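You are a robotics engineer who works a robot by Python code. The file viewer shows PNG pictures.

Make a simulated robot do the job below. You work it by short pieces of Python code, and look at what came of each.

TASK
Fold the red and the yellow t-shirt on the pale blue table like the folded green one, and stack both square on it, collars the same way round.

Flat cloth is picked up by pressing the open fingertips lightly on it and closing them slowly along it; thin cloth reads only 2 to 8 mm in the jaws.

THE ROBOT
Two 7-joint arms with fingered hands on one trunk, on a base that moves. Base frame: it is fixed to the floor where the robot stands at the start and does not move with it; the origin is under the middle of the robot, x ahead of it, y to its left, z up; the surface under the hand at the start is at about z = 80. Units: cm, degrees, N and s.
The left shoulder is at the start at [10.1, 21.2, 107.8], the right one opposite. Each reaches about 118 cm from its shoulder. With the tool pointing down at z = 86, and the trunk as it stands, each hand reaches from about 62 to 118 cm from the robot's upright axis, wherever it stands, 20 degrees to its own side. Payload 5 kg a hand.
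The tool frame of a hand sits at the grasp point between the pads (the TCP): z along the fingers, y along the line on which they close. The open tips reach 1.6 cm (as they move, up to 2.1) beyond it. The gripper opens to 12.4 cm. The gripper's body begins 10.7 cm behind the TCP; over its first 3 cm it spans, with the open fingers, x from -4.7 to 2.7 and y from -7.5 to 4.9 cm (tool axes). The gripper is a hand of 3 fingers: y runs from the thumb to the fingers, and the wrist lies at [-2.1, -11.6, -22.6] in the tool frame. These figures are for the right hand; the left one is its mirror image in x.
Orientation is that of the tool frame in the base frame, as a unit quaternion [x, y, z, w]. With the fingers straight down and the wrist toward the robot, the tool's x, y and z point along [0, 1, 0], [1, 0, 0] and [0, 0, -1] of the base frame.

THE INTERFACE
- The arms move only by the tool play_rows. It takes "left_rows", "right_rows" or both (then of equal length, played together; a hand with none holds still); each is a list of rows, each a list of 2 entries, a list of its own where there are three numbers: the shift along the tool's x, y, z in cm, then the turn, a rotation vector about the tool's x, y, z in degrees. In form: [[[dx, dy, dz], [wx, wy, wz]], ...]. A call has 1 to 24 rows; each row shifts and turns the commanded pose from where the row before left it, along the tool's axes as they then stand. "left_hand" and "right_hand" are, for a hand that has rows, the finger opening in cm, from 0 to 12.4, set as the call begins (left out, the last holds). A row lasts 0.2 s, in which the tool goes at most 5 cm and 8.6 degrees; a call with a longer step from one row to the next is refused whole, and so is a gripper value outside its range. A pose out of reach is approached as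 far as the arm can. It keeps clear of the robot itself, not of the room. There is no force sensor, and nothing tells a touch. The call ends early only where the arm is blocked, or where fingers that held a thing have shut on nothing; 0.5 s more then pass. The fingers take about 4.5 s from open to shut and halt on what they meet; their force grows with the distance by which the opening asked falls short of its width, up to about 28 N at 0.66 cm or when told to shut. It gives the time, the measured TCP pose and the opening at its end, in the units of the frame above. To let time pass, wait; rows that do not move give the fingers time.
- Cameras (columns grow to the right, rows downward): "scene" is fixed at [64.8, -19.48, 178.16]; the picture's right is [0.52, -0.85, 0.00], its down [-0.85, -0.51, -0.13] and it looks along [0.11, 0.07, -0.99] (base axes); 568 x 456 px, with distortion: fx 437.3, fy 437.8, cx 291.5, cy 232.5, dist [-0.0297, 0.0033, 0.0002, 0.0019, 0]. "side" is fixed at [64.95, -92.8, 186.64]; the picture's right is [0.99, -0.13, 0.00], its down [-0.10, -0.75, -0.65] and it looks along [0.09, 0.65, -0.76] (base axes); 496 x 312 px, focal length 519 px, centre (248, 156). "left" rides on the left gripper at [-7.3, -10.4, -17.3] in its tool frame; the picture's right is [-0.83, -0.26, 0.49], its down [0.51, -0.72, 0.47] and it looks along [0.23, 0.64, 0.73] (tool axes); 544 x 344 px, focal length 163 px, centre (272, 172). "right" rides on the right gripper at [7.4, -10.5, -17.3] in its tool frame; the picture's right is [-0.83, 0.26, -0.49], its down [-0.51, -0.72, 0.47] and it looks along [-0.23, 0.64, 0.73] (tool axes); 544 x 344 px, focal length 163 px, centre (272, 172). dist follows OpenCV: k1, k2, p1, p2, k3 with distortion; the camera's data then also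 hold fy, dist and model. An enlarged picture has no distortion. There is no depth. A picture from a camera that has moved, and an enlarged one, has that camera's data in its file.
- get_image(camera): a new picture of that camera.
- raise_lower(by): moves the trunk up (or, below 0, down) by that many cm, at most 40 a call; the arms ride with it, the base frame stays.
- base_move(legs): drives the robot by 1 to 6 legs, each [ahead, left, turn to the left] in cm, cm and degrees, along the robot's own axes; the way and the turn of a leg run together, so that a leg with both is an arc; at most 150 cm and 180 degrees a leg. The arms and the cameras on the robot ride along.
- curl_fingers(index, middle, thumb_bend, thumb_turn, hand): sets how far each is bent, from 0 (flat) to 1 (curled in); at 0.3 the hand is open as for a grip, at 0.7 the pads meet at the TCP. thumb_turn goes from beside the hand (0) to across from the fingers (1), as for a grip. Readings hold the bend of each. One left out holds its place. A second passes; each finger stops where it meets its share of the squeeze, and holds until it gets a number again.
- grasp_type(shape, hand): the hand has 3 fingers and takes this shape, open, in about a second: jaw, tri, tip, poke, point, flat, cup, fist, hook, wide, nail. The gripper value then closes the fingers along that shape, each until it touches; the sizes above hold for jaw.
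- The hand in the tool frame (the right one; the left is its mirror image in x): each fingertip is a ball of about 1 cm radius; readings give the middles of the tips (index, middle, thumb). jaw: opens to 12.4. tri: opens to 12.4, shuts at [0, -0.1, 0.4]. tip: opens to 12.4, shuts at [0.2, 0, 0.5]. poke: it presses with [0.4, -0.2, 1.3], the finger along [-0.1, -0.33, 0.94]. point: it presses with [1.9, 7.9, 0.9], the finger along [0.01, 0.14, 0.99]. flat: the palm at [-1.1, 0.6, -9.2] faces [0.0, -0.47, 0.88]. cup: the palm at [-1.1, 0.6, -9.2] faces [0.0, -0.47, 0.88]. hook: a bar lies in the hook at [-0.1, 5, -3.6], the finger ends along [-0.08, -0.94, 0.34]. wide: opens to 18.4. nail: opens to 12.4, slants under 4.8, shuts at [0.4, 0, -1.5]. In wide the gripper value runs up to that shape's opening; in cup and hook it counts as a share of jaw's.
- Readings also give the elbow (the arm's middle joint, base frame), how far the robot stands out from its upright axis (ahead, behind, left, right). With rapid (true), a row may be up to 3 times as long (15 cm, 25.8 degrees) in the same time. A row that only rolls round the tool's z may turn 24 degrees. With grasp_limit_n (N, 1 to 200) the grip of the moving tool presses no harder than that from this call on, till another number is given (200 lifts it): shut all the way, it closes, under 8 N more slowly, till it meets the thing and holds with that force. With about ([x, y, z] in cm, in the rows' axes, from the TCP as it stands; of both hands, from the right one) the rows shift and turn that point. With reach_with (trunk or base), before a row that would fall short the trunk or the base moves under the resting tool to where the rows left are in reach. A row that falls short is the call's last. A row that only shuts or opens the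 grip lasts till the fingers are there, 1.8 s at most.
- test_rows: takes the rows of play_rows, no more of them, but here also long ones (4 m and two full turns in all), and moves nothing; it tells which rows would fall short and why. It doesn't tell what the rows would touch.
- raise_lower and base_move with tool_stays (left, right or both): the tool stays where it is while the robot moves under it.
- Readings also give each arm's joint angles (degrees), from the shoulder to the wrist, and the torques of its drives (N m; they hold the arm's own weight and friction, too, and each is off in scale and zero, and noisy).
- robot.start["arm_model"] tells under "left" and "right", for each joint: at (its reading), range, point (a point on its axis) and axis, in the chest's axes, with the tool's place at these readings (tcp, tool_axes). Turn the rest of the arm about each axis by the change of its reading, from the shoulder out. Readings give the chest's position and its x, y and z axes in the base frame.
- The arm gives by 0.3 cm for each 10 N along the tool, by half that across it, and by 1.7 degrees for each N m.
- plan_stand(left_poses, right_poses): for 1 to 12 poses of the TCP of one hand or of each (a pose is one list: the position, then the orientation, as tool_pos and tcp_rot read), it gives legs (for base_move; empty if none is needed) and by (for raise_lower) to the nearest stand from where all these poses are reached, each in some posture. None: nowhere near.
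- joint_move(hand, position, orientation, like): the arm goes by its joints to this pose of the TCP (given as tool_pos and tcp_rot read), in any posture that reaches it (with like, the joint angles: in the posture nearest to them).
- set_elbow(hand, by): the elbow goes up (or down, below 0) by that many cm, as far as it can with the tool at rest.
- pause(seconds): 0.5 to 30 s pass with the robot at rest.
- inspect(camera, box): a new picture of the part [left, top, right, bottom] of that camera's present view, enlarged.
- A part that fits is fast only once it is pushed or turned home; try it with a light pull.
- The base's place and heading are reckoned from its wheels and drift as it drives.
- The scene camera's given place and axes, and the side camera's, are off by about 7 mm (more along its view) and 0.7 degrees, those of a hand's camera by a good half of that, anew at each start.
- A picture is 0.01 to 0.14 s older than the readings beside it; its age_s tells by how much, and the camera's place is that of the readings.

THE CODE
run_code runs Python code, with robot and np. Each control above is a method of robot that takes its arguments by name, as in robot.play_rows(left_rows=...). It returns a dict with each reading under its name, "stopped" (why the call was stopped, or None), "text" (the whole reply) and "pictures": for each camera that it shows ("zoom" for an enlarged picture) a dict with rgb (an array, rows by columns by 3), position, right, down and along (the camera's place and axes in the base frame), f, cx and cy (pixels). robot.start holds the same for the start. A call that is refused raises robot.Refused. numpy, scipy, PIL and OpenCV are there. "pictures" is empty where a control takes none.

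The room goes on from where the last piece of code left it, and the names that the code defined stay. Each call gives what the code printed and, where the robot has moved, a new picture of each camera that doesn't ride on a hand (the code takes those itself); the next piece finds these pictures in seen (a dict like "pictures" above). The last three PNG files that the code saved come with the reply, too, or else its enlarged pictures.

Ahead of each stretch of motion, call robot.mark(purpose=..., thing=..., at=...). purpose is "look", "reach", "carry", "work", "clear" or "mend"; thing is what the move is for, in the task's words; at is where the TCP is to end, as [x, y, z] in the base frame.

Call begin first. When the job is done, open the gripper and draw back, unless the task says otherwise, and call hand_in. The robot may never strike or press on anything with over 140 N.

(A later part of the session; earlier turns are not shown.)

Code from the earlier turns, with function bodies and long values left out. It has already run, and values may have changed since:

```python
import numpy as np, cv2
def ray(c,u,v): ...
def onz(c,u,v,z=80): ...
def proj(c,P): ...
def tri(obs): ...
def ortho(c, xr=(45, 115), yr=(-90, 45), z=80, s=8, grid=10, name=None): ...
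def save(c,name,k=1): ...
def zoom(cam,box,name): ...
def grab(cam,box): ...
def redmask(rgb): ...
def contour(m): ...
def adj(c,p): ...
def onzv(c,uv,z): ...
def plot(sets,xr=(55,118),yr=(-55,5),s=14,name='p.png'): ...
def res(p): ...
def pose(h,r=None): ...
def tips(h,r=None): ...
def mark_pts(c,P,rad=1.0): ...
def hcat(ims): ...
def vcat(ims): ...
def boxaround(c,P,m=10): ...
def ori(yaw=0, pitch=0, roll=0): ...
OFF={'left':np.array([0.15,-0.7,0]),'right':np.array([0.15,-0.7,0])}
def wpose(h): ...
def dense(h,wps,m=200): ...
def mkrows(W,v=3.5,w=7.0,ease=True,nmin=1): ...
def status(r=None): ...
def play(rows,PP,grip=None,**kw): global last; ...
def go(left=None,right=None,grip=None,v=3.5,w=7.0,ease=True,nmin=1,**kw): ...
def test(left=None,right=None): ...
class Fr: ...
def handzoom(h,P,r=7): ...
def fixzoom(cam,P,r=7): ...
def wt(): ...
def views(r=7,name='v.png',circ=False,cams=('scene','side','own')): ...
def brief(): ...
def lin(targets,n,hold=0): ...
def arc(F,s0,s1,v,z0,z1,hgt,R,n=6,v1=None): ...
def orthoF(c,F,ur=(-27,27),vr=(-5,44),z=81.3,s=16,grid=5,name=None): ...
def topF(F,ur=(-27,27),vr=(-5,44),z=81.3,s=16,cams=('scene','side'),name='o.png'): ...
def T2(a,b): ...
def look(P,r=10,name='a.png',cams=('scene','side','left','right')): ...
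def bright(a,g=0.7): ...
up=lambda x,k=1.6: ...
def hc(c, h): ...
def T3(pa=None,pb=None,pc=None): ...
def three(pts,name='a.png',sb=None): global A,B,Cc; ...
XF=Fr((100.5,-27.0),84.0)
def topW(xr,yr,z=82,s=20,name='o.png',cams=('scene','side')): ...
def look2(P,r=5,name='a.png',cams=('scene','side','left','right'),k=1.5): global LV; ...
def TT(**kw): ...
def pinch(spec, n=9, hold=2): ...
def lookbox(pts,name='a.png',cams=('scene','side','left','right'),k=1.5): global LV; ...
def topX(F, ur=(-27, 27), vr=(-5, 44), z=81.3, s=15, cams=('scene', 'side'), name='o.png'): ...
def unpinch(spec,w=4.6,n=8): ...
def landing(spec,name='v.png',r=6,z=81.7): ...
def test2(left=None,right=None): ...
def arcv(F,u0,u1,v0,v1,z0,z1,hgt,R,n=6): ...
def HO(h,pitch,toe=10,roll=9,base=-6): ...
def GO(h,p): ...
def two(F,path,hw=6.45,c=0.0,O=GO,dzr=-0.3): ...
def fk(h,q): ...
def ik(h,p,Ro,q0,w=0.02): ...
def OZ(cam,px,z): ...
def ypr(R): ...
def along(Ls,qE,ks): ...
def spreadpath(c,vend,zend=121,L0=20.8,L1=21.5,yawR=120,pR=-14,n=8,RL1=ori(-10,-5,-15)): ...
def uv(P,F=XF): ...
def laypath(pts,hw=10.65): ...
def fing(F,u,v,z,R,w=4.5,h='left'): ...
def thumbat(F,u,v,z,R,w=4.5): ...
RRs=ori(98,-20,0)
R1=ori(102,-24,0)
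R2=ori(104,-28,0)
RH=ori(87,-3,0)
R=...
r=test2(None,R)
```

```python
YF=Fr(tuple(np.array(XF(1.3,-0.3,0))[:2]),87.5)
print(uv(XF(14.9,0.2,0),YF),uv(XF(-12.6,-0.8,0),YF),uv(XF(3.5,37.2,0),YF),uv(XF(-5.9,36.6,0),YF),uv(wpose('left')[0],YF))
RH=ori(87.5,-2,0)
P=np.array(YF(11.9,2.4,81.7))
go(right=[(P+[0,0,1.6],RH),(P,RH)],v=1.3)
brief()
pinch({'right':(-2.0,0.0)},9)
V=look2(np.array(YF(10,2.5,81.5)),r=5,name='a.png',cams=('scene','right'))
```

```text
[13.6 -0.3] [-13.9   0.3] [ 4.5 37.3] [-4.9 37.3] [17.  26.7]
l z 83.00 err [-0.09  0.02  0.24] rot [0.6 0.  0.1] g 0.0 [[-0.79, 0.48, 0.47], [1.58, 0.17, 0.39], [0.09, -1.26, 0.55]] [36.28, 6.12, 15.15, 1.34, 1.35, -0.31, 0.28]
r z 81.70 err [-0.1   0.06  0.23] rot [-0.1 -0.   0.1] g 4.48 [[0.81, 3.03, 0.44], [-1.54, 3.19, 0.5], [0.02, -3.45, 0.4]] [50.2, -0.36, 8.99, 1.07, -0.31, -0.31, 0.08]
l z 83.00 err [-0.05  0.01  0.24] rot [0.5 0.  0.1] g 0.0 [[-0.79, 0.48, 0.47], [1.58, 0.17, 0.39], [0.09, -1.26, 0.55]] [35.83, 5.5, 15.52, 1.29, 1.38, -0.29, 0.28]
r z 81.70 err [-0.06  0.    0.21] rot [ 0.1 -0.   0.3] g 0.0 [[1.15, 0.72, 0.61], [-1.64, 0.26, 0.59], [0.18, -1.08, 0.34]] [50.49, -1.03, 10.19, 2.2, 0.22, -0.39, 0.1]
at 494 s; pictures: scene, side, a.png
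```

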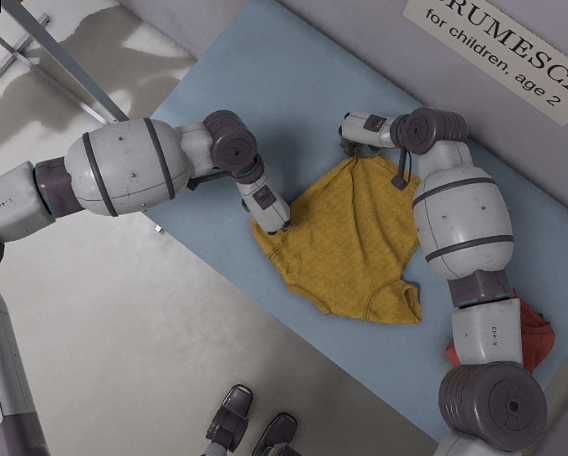

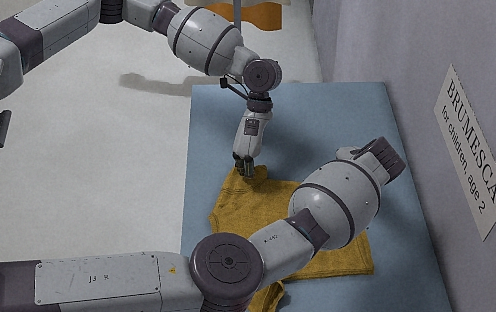

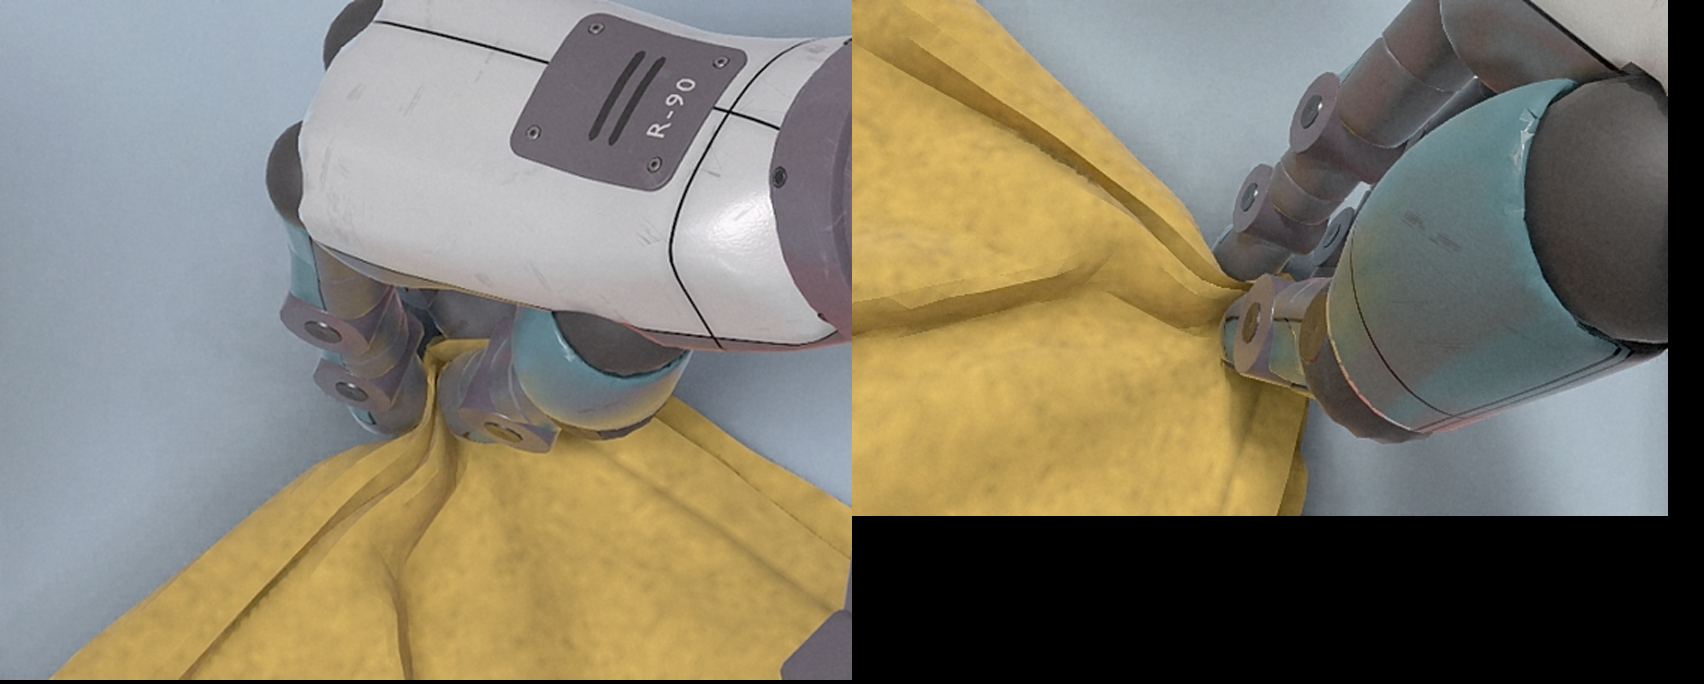

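```python
pl,Rl=wpose('left');pr,Rr=wpose('right');ul,vl=uv(pl,YF);ur,vr_=uv(pr,YF);print(ul,vl,ur,vr_)
L=arc(YF,ul,1.8,vl,83,84.3,4.6,lambda k:ori(-108+6*k,0,0),n=6)
R=arc(YF,ur,7.4,vr_,81.7,83.3,1.2,Rr,n=6)
r=test2(L,R)
if 'every row is in reach' in r['text']:
    robot.mark(purpose='work',thing='yellow t-shirt: fold the left side in',at=list(map(float,L[-1][0]+OFF['left'])))
    go(left=L,right=R,v=1.8)
    brief()
    topX(YF,(-25,20),(-5,42),81.8,16)
    views(r=9,name='b.png',cams=('scene','own','other'))
```

```text
17.0 26.7 9.9 2.4
every row is in reach
left fingertips at the last pose, as now bent (base frame): [[74.2, -23.8, 83.9], [76.5, -24.0, 84.0], [75.5, -22.3, 83.9]]
right fingertips at the last pose, as now bent (base frame): [[97.7, -18.1, 82.6], [100.5, -18.9, 82.8], [98.7, -19.9, 82.8]]
l z 84.30 err [0.01 0.04 0.1 ] rot [ 0.1 -0.  -0.2] g 0.0 [[-0.79, 0.48, 0.47], [1.58, 0.17, 0.39], [0.09, -1.26, 0.55]] [38.71, 3.66, 15.64, 2.02, 1.31, 0.29, 0.24]
r z 83.30 err [-0.01 -0.02 -0.04] rot [ 0.3 -0.   0.1] g 0.0 [[0.91, 0.84, 0.52], [-1.69, 0.12, 0.39], [0.03, -1.03, 0.36]] [56.03, -0.59, 12.33, 2.04, 0.48, 0.17, 0.24]
at 497 s; pictures: scene, side, o.png, b.png
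```

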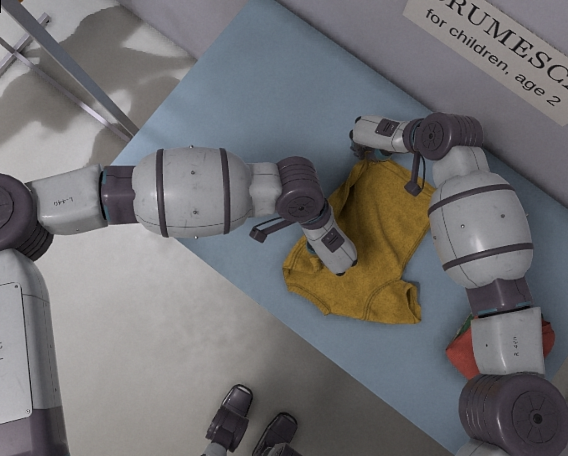

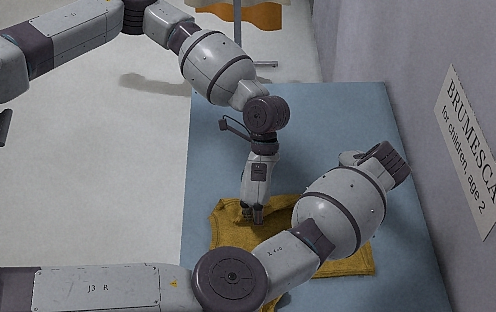

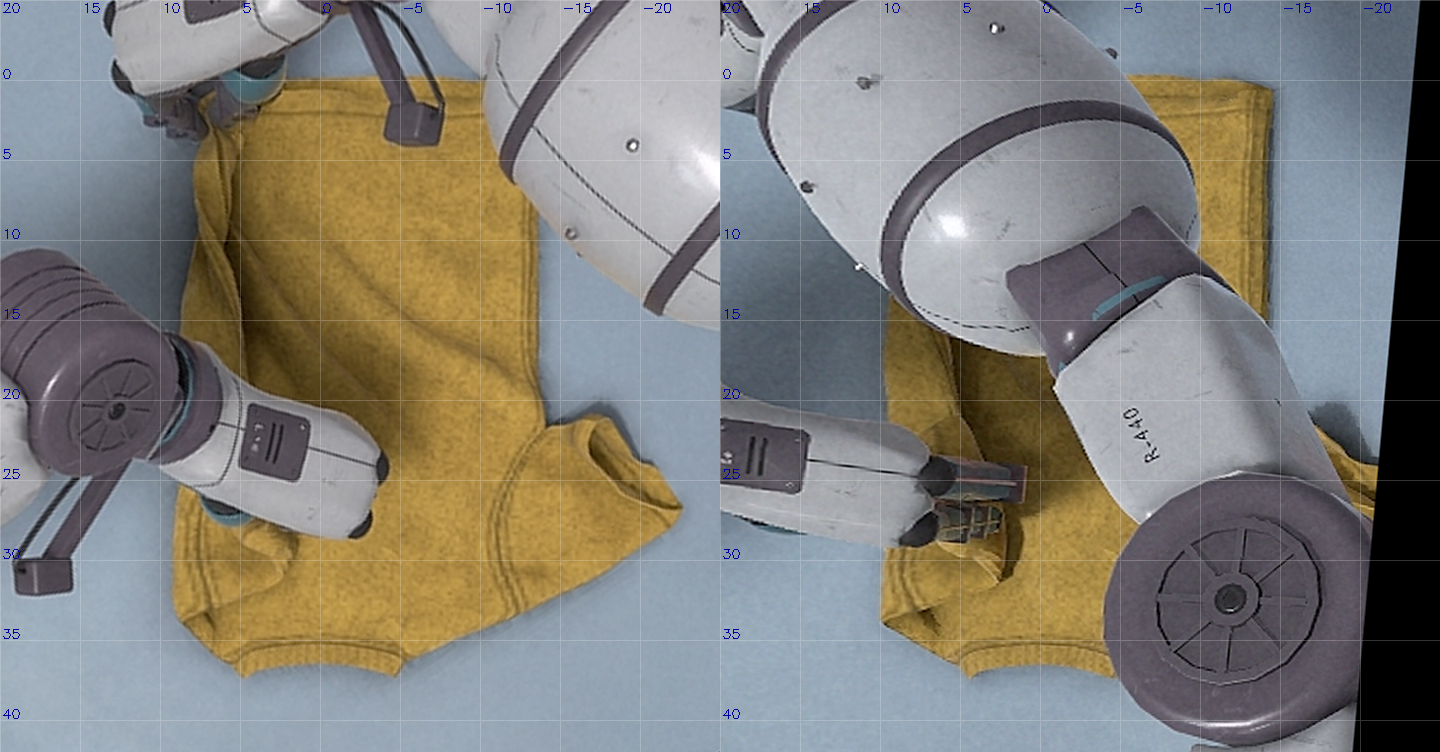

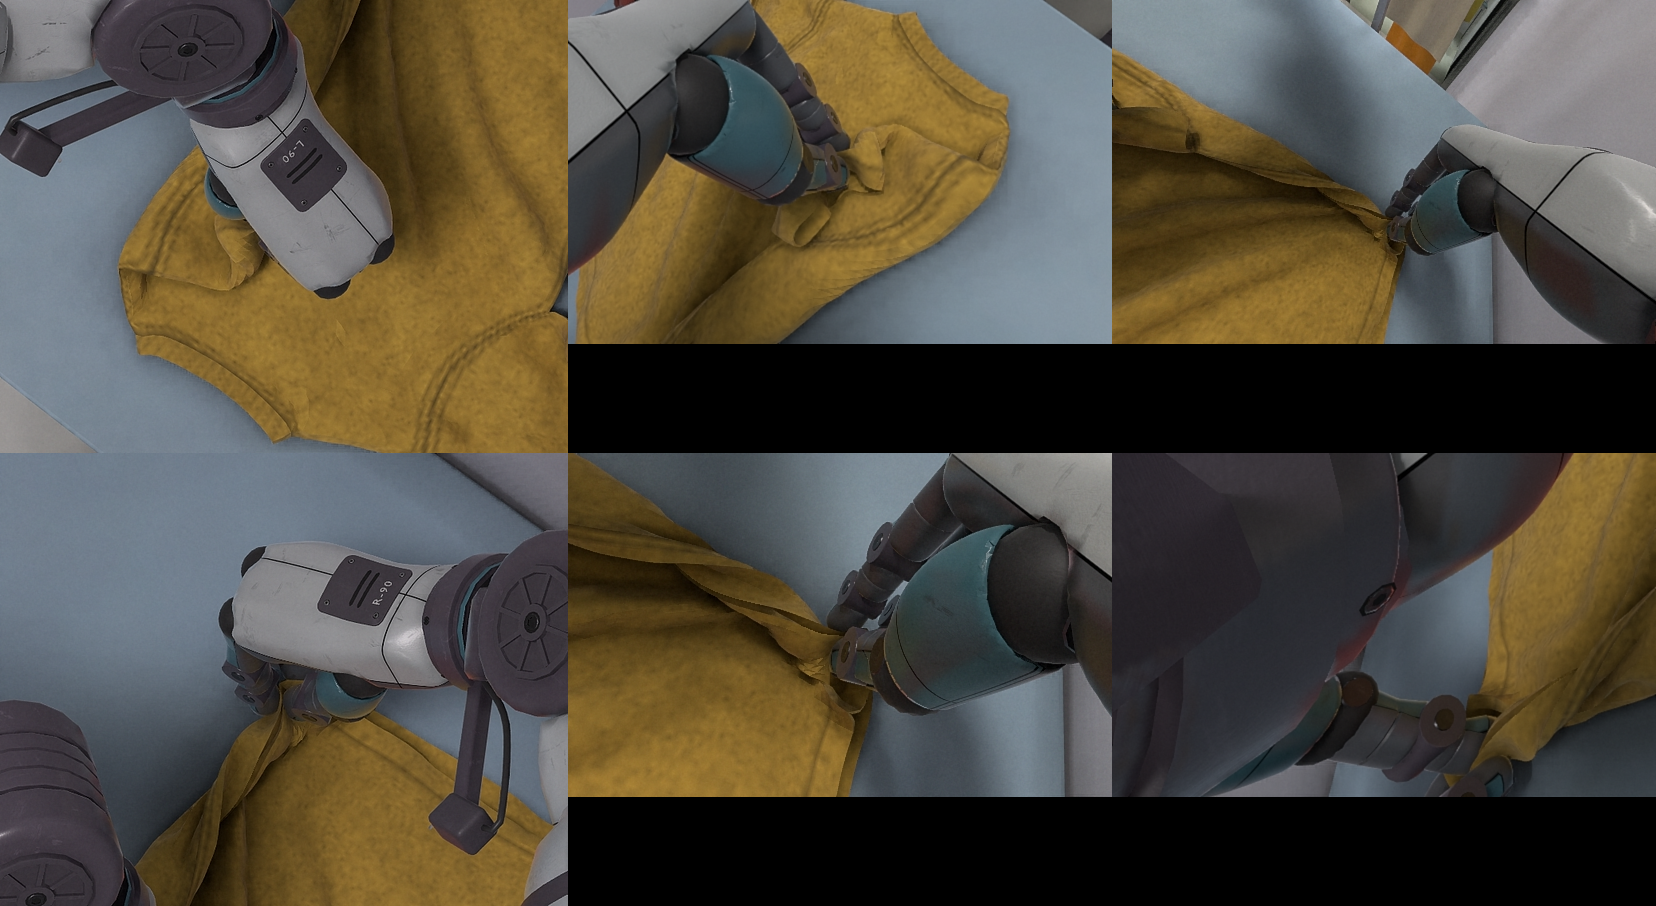

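```python
V=look2(np.array(YF(7,4.5,82)),r=3.5,name='a.png',cams=('scene','right','left'))
```

```text
at 497 s; pictures: a.png
```

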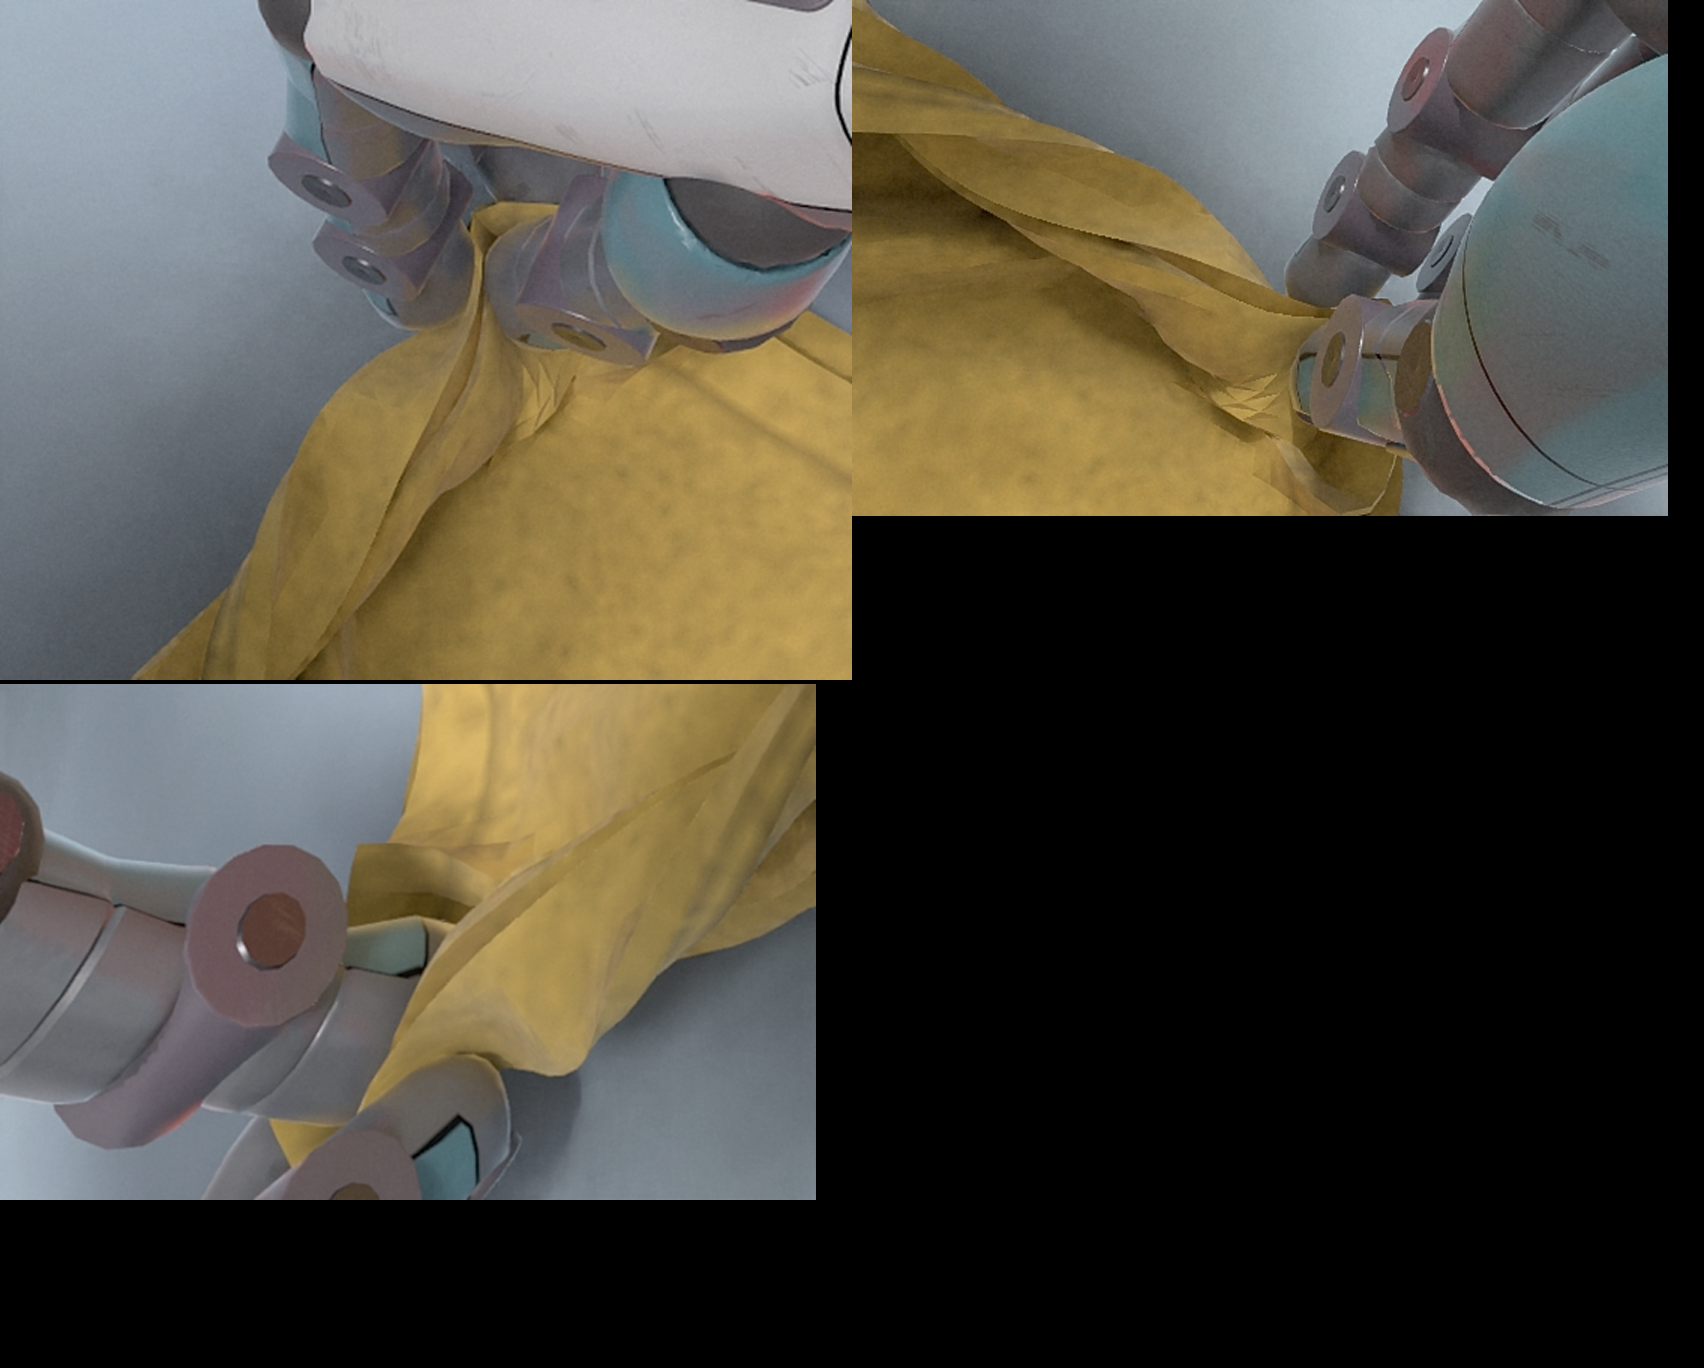

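```python
pl,Rl=wpose('left');pr,Rr=wpose('right')
play(*lin({'left':(np.array(YF(-0.3,26.9,84.1)),Rl),'right':(np.array(YF(8.9,2.3,83.5)),Rr)},3))
play(*lin({'right':(np.array(YF(7.6,2.3,83.7)),ori(87.5,-12,0))},8),grip={'right':4.5})
brief()
V=look2(np.array(YF(7,4.5,82)),r=4.5,name='a.png',cams=('scene','right','left'))
topX(YF,(-25,20),(-5,42),81.8,16,cams=('scene',))
```

```text
l z 84.10 err [0.01 0.04 0.02] rot [ 0.5 -0.4 -0.2] g 0.0 [[-0.79, 0.48, 0.47], [1.58, 0.17, 0.39], [0.09, -1.26, 0.55]] [39.08, 2.89, 15.21, 1.8, 1.16, 0.24, 0.27]
r z 83.70 err [-0.05  0.05 -0.06] rot [ 0.2 -0.   0.2] g 4.48 [[0.76, 3.17, 0.51], [-1.52, 3.33, 0.51], [-0.02, -3.37, 0.42]] [55.92, -0.36, 11.81, 0.19, 0.33, -0.06, 0.2]
at 501 s; pictures: scene, side, a.png, o.png
```

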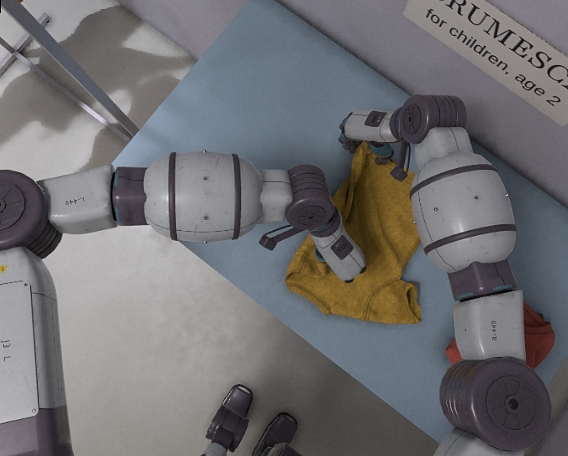

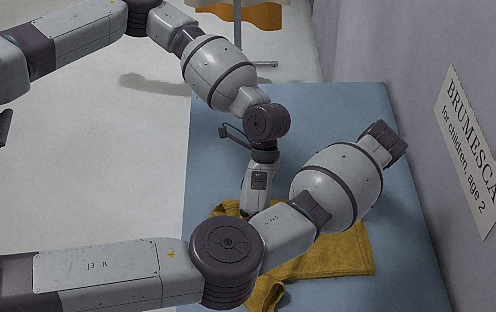

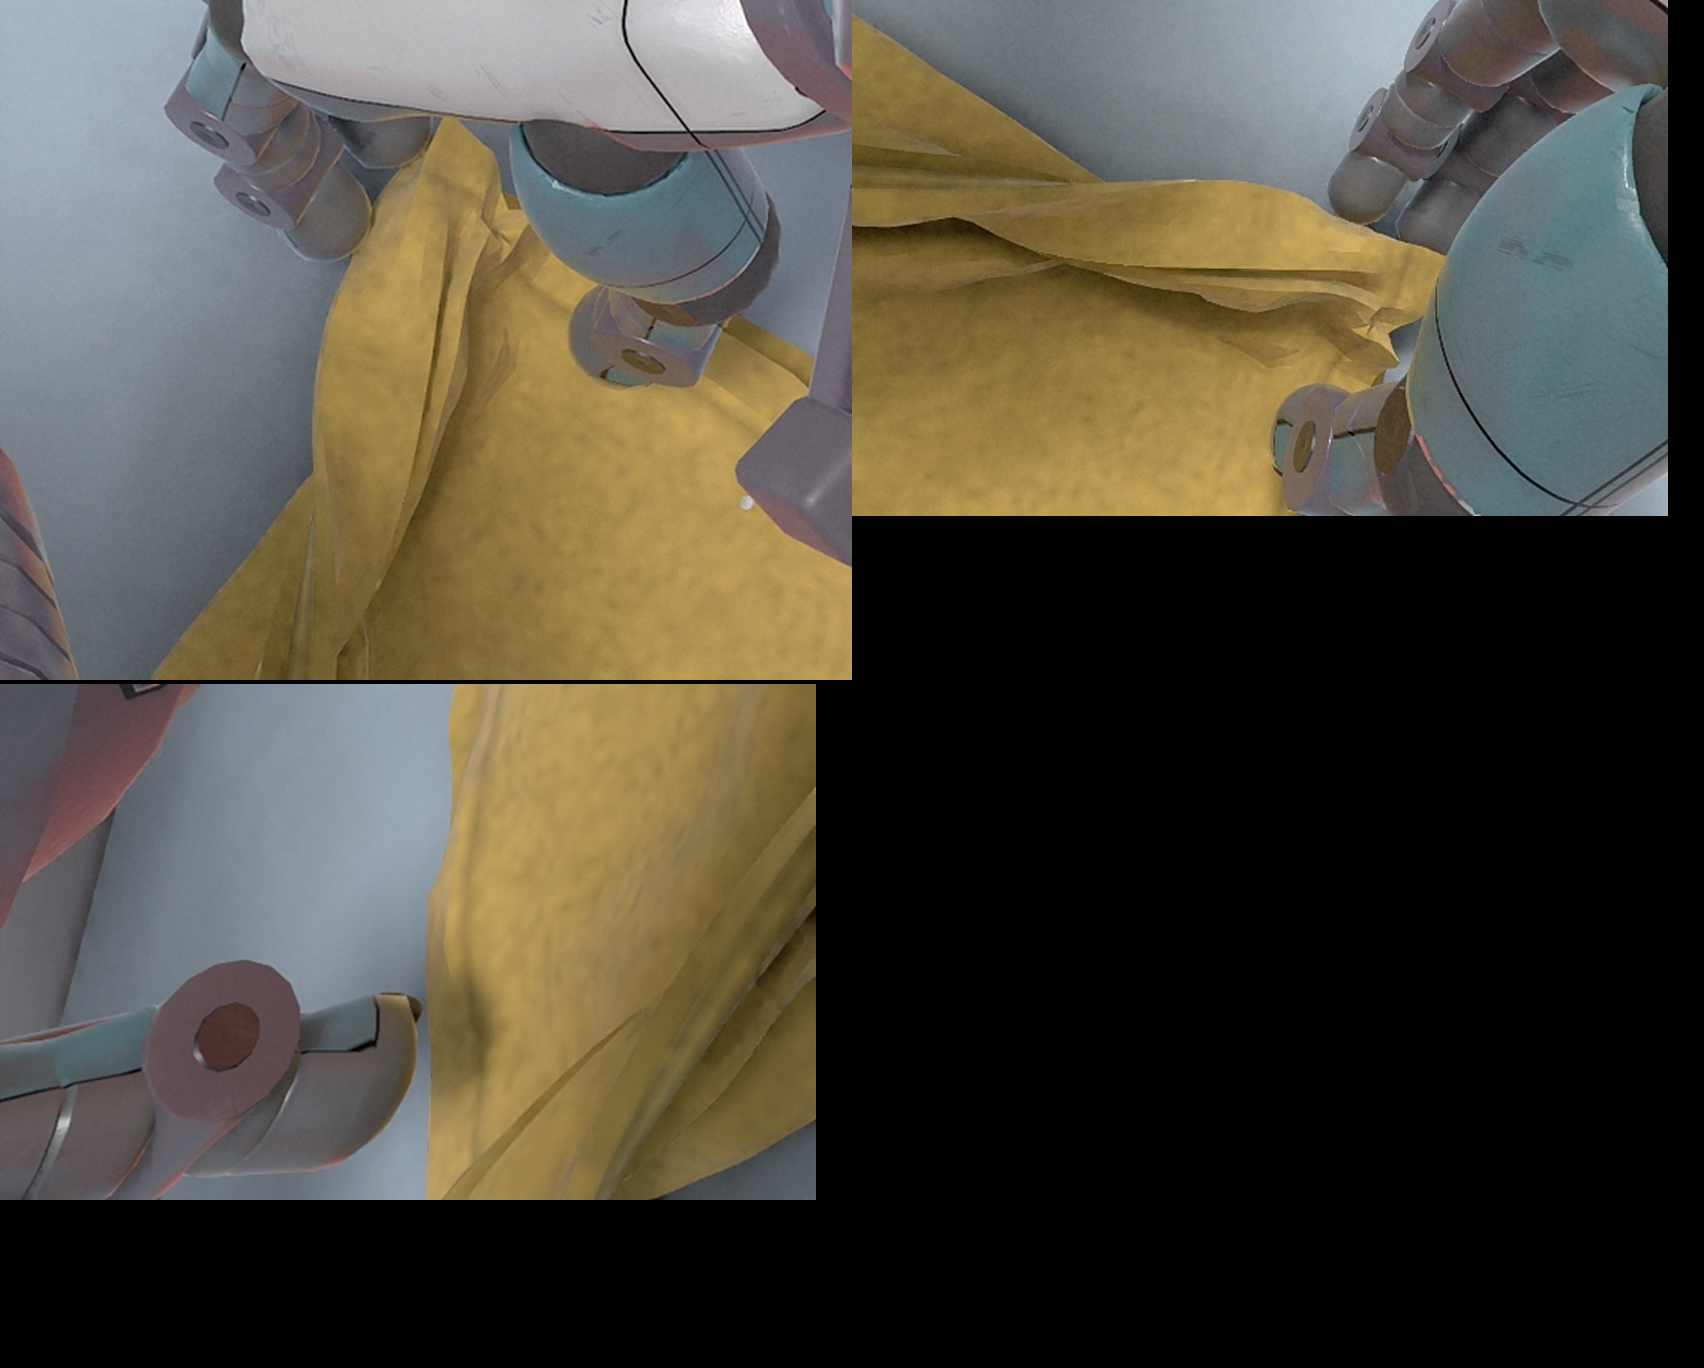

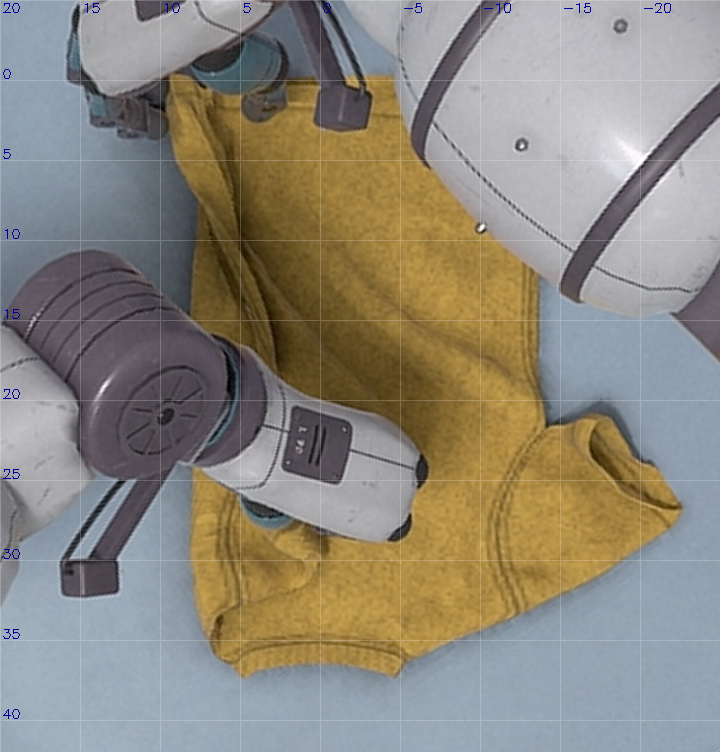

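```python
Ra=ori(87.5,-6,0);Rb=ori(87.5,-12,0)
R=[fing(YF,11.0,2.4,81.7,Ra,h='right'),fing(YF,9.4,2.4,81.8,Ra,h='right'),fing(YF,8.4,2.4,82.8,Ra,h='right'),fing(YF,6.4,2.4,83.3,Rb,h='right'),fing(YF,3.8,2.4,82.8,Rb,h='right')]
go(right=R,v=1.0)
brief()
V=look2(np.array(YF(6,4.5,82)),r=4.5,name='a.png',cams=('scene','right','left'))
```

```text
l z 84.10 err [0.   0.03 0.02] rot [ 0.4 -0.4 -0.2] g 0.0 [[-0.79, 0.48, 0.47], [1.58, 0.17, 0.39], [0.09, -1.26, 0.55]] [39.45, 2.56, 15.33, 1.74, 1.18, 0.25, 0.27]
r z 83.95 err [-0.04 -0.01 -0.04] rot [0.1 0.1 0.1] g 4.48 [[0.76, 3.17, 0.51], [-1.52, 3.33, 0.51], [-0.02, -3.37, 0.42]] [54.54, 0.57, 14.04, 0.04, 0.39, 0.03, 0.18]
at 503 s; pictures: scene, side, a.png
```

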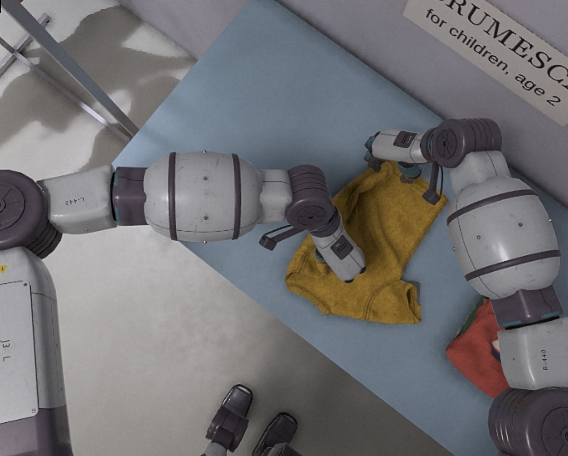

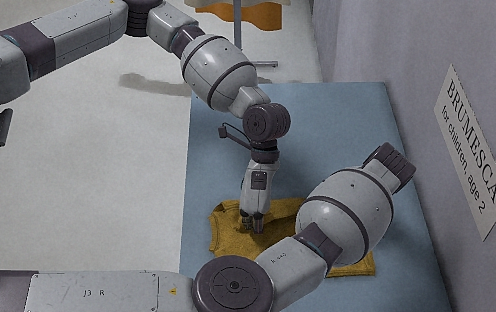

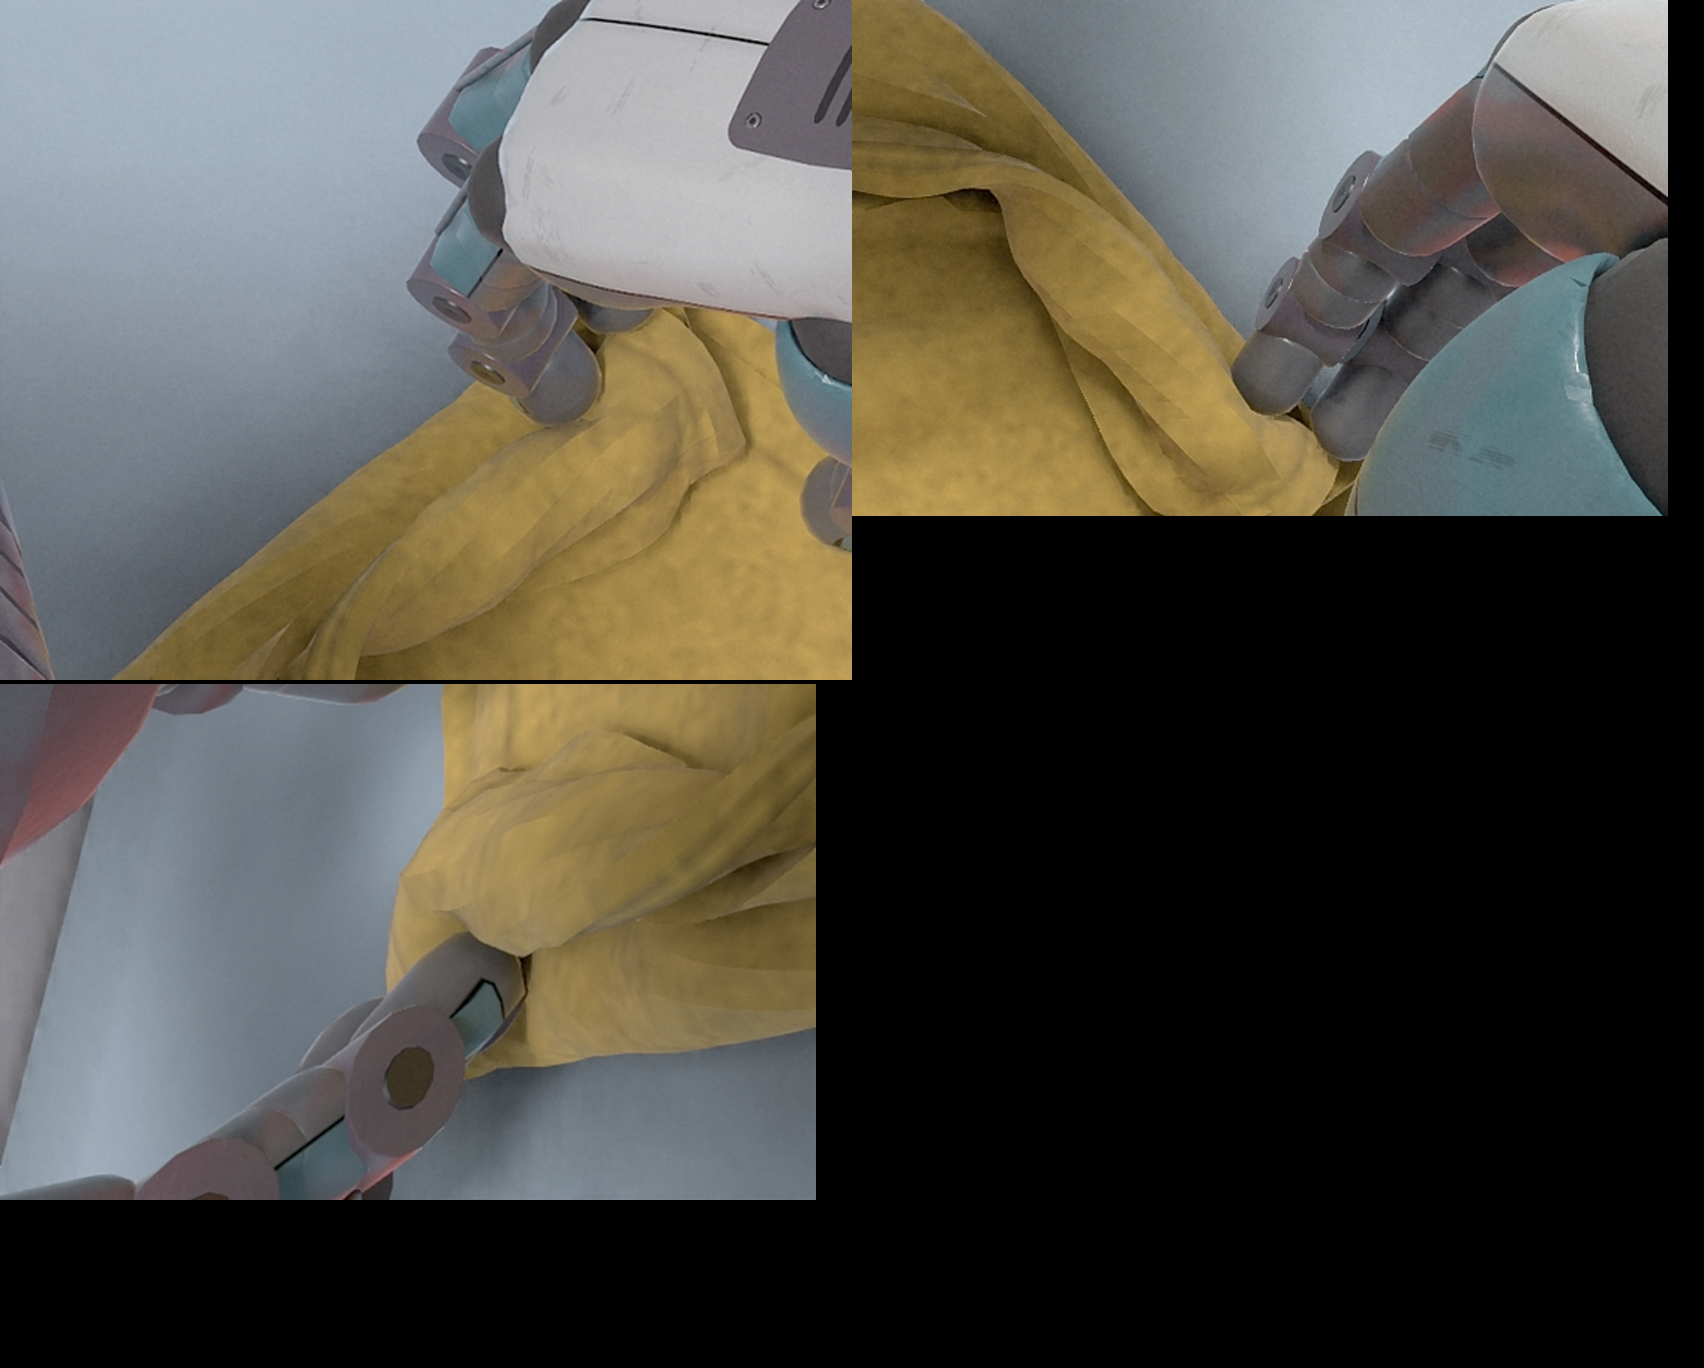

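```python
def Y3(P): P=P[0] if isinstance(P,tuple) else P;return list(uv(P,YF))+[round(P[2],1)]
t=TT(scene=(745,450),left=(500,770));print('apex end',Y3(t),t[1])
t=TT(scene=(665,312),left=(400,878),right=(1335,470));print('corner',Y3(t),t[1])
t=TT(scene=(545,430),left=(525,955),right=(1245,395));print('edge at index',Y3(t),t[1])
t=TT(scene=(690,487),left=(605,730));print('lobe',Y3(t),t[1])
t=TT(scene=(362,655),right=(1000,195));print('twist',Y3(t),t[1])
print([Y3(p) for p in tips('right')-OFF['right']])
topX(YF,(-8,14),(-4,18),82.5,36,cams=('scene',))
```

```text
apex end [np.float64(-1.2), np.float64(2.4), 81.4] [[8.7, 15.9], [-9.0, 23.3]]
corner [np.float64(1.5), np.float64(2.1), 83.9] [[12.1, 30.5], [-52.2, 84.7], [-19.2, 12.6]]
edge at index [np.float64(2.8), np.float64(4.5), 82.5] [[6.4, 2.8], [-23.0, 39.2], [-17.5, 5.7]]
lobe [np.float64(-1.0), np.float64(3.5), 80.1] [[12.8, 25.4], [-13.4, 35.5]]
twist [np.float64(3.6), np.float64(11.3), 84.8] [[-0.0, 1.8], [1.8, -0.1]]
[[np.float64(3.8), np.float64(3.6), np.float64(82.7)], [np.float64(3.9), np.float64(1.3), np.float64(82.7)], [np.float64(-2.6), np.float64(2.8), np.float64(84.2)]]
at 503 s; pictures: o.png
```

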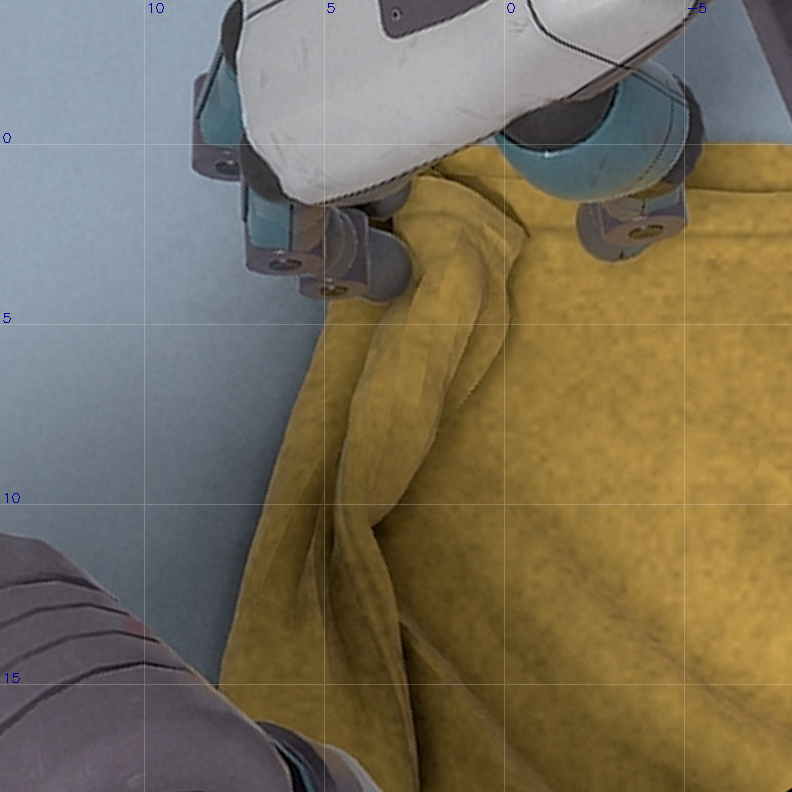

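```python
Rc=ori(87.5,2,0)
robot.mark(purpose='mend',thing='yellow t-shirt left hem corner',at=list(map(float,thumbat(YF,9.6,3.0,82.2,Rc)[0]+OFF['right'])))
R=[thumbat(YF,-2.0,3.0,82.6,ori(87.5,1,0)),thumbat(YF,0,3.0,82.4,Rc),thumbat(YF,9.6,3.0,82.3,Rc)]
go(right=R,v=1.5)
brief()
V=look2(np.array(YF(9.5,5,82)),r=5,name='a.png',cams=('scene','right','left'))
topX(YF,(-4,18),(-4,20),82,32,cams=('scene',))
```

```text
l z 84.10 err [-0.04  0.02  0.07] rot [ 0.5 -0.4 -0.2] g 0.0 [[-0.79, 0.48, 0.47], [1.58, 0.17, 0.39], [0.09, -1.26, 0.55]] [38.46, 3.26, 15.28, 1.8, 1.16, 0.3, 0.24]
r z 82.80 err [-0.1   0.01 -0.09] rot [ 0.5 -0.1  0.2] g 4.48 [[0.76, 3.17, 0.51], [-1.52, 3.33, 0.51], [-0.02, -3.37, 0.42]] [55.49, -1.06, 12.01, 2.96, 0.56, 0.32, 0.2]
at 506 s; pictures: scene, side, a.png, o.png
```

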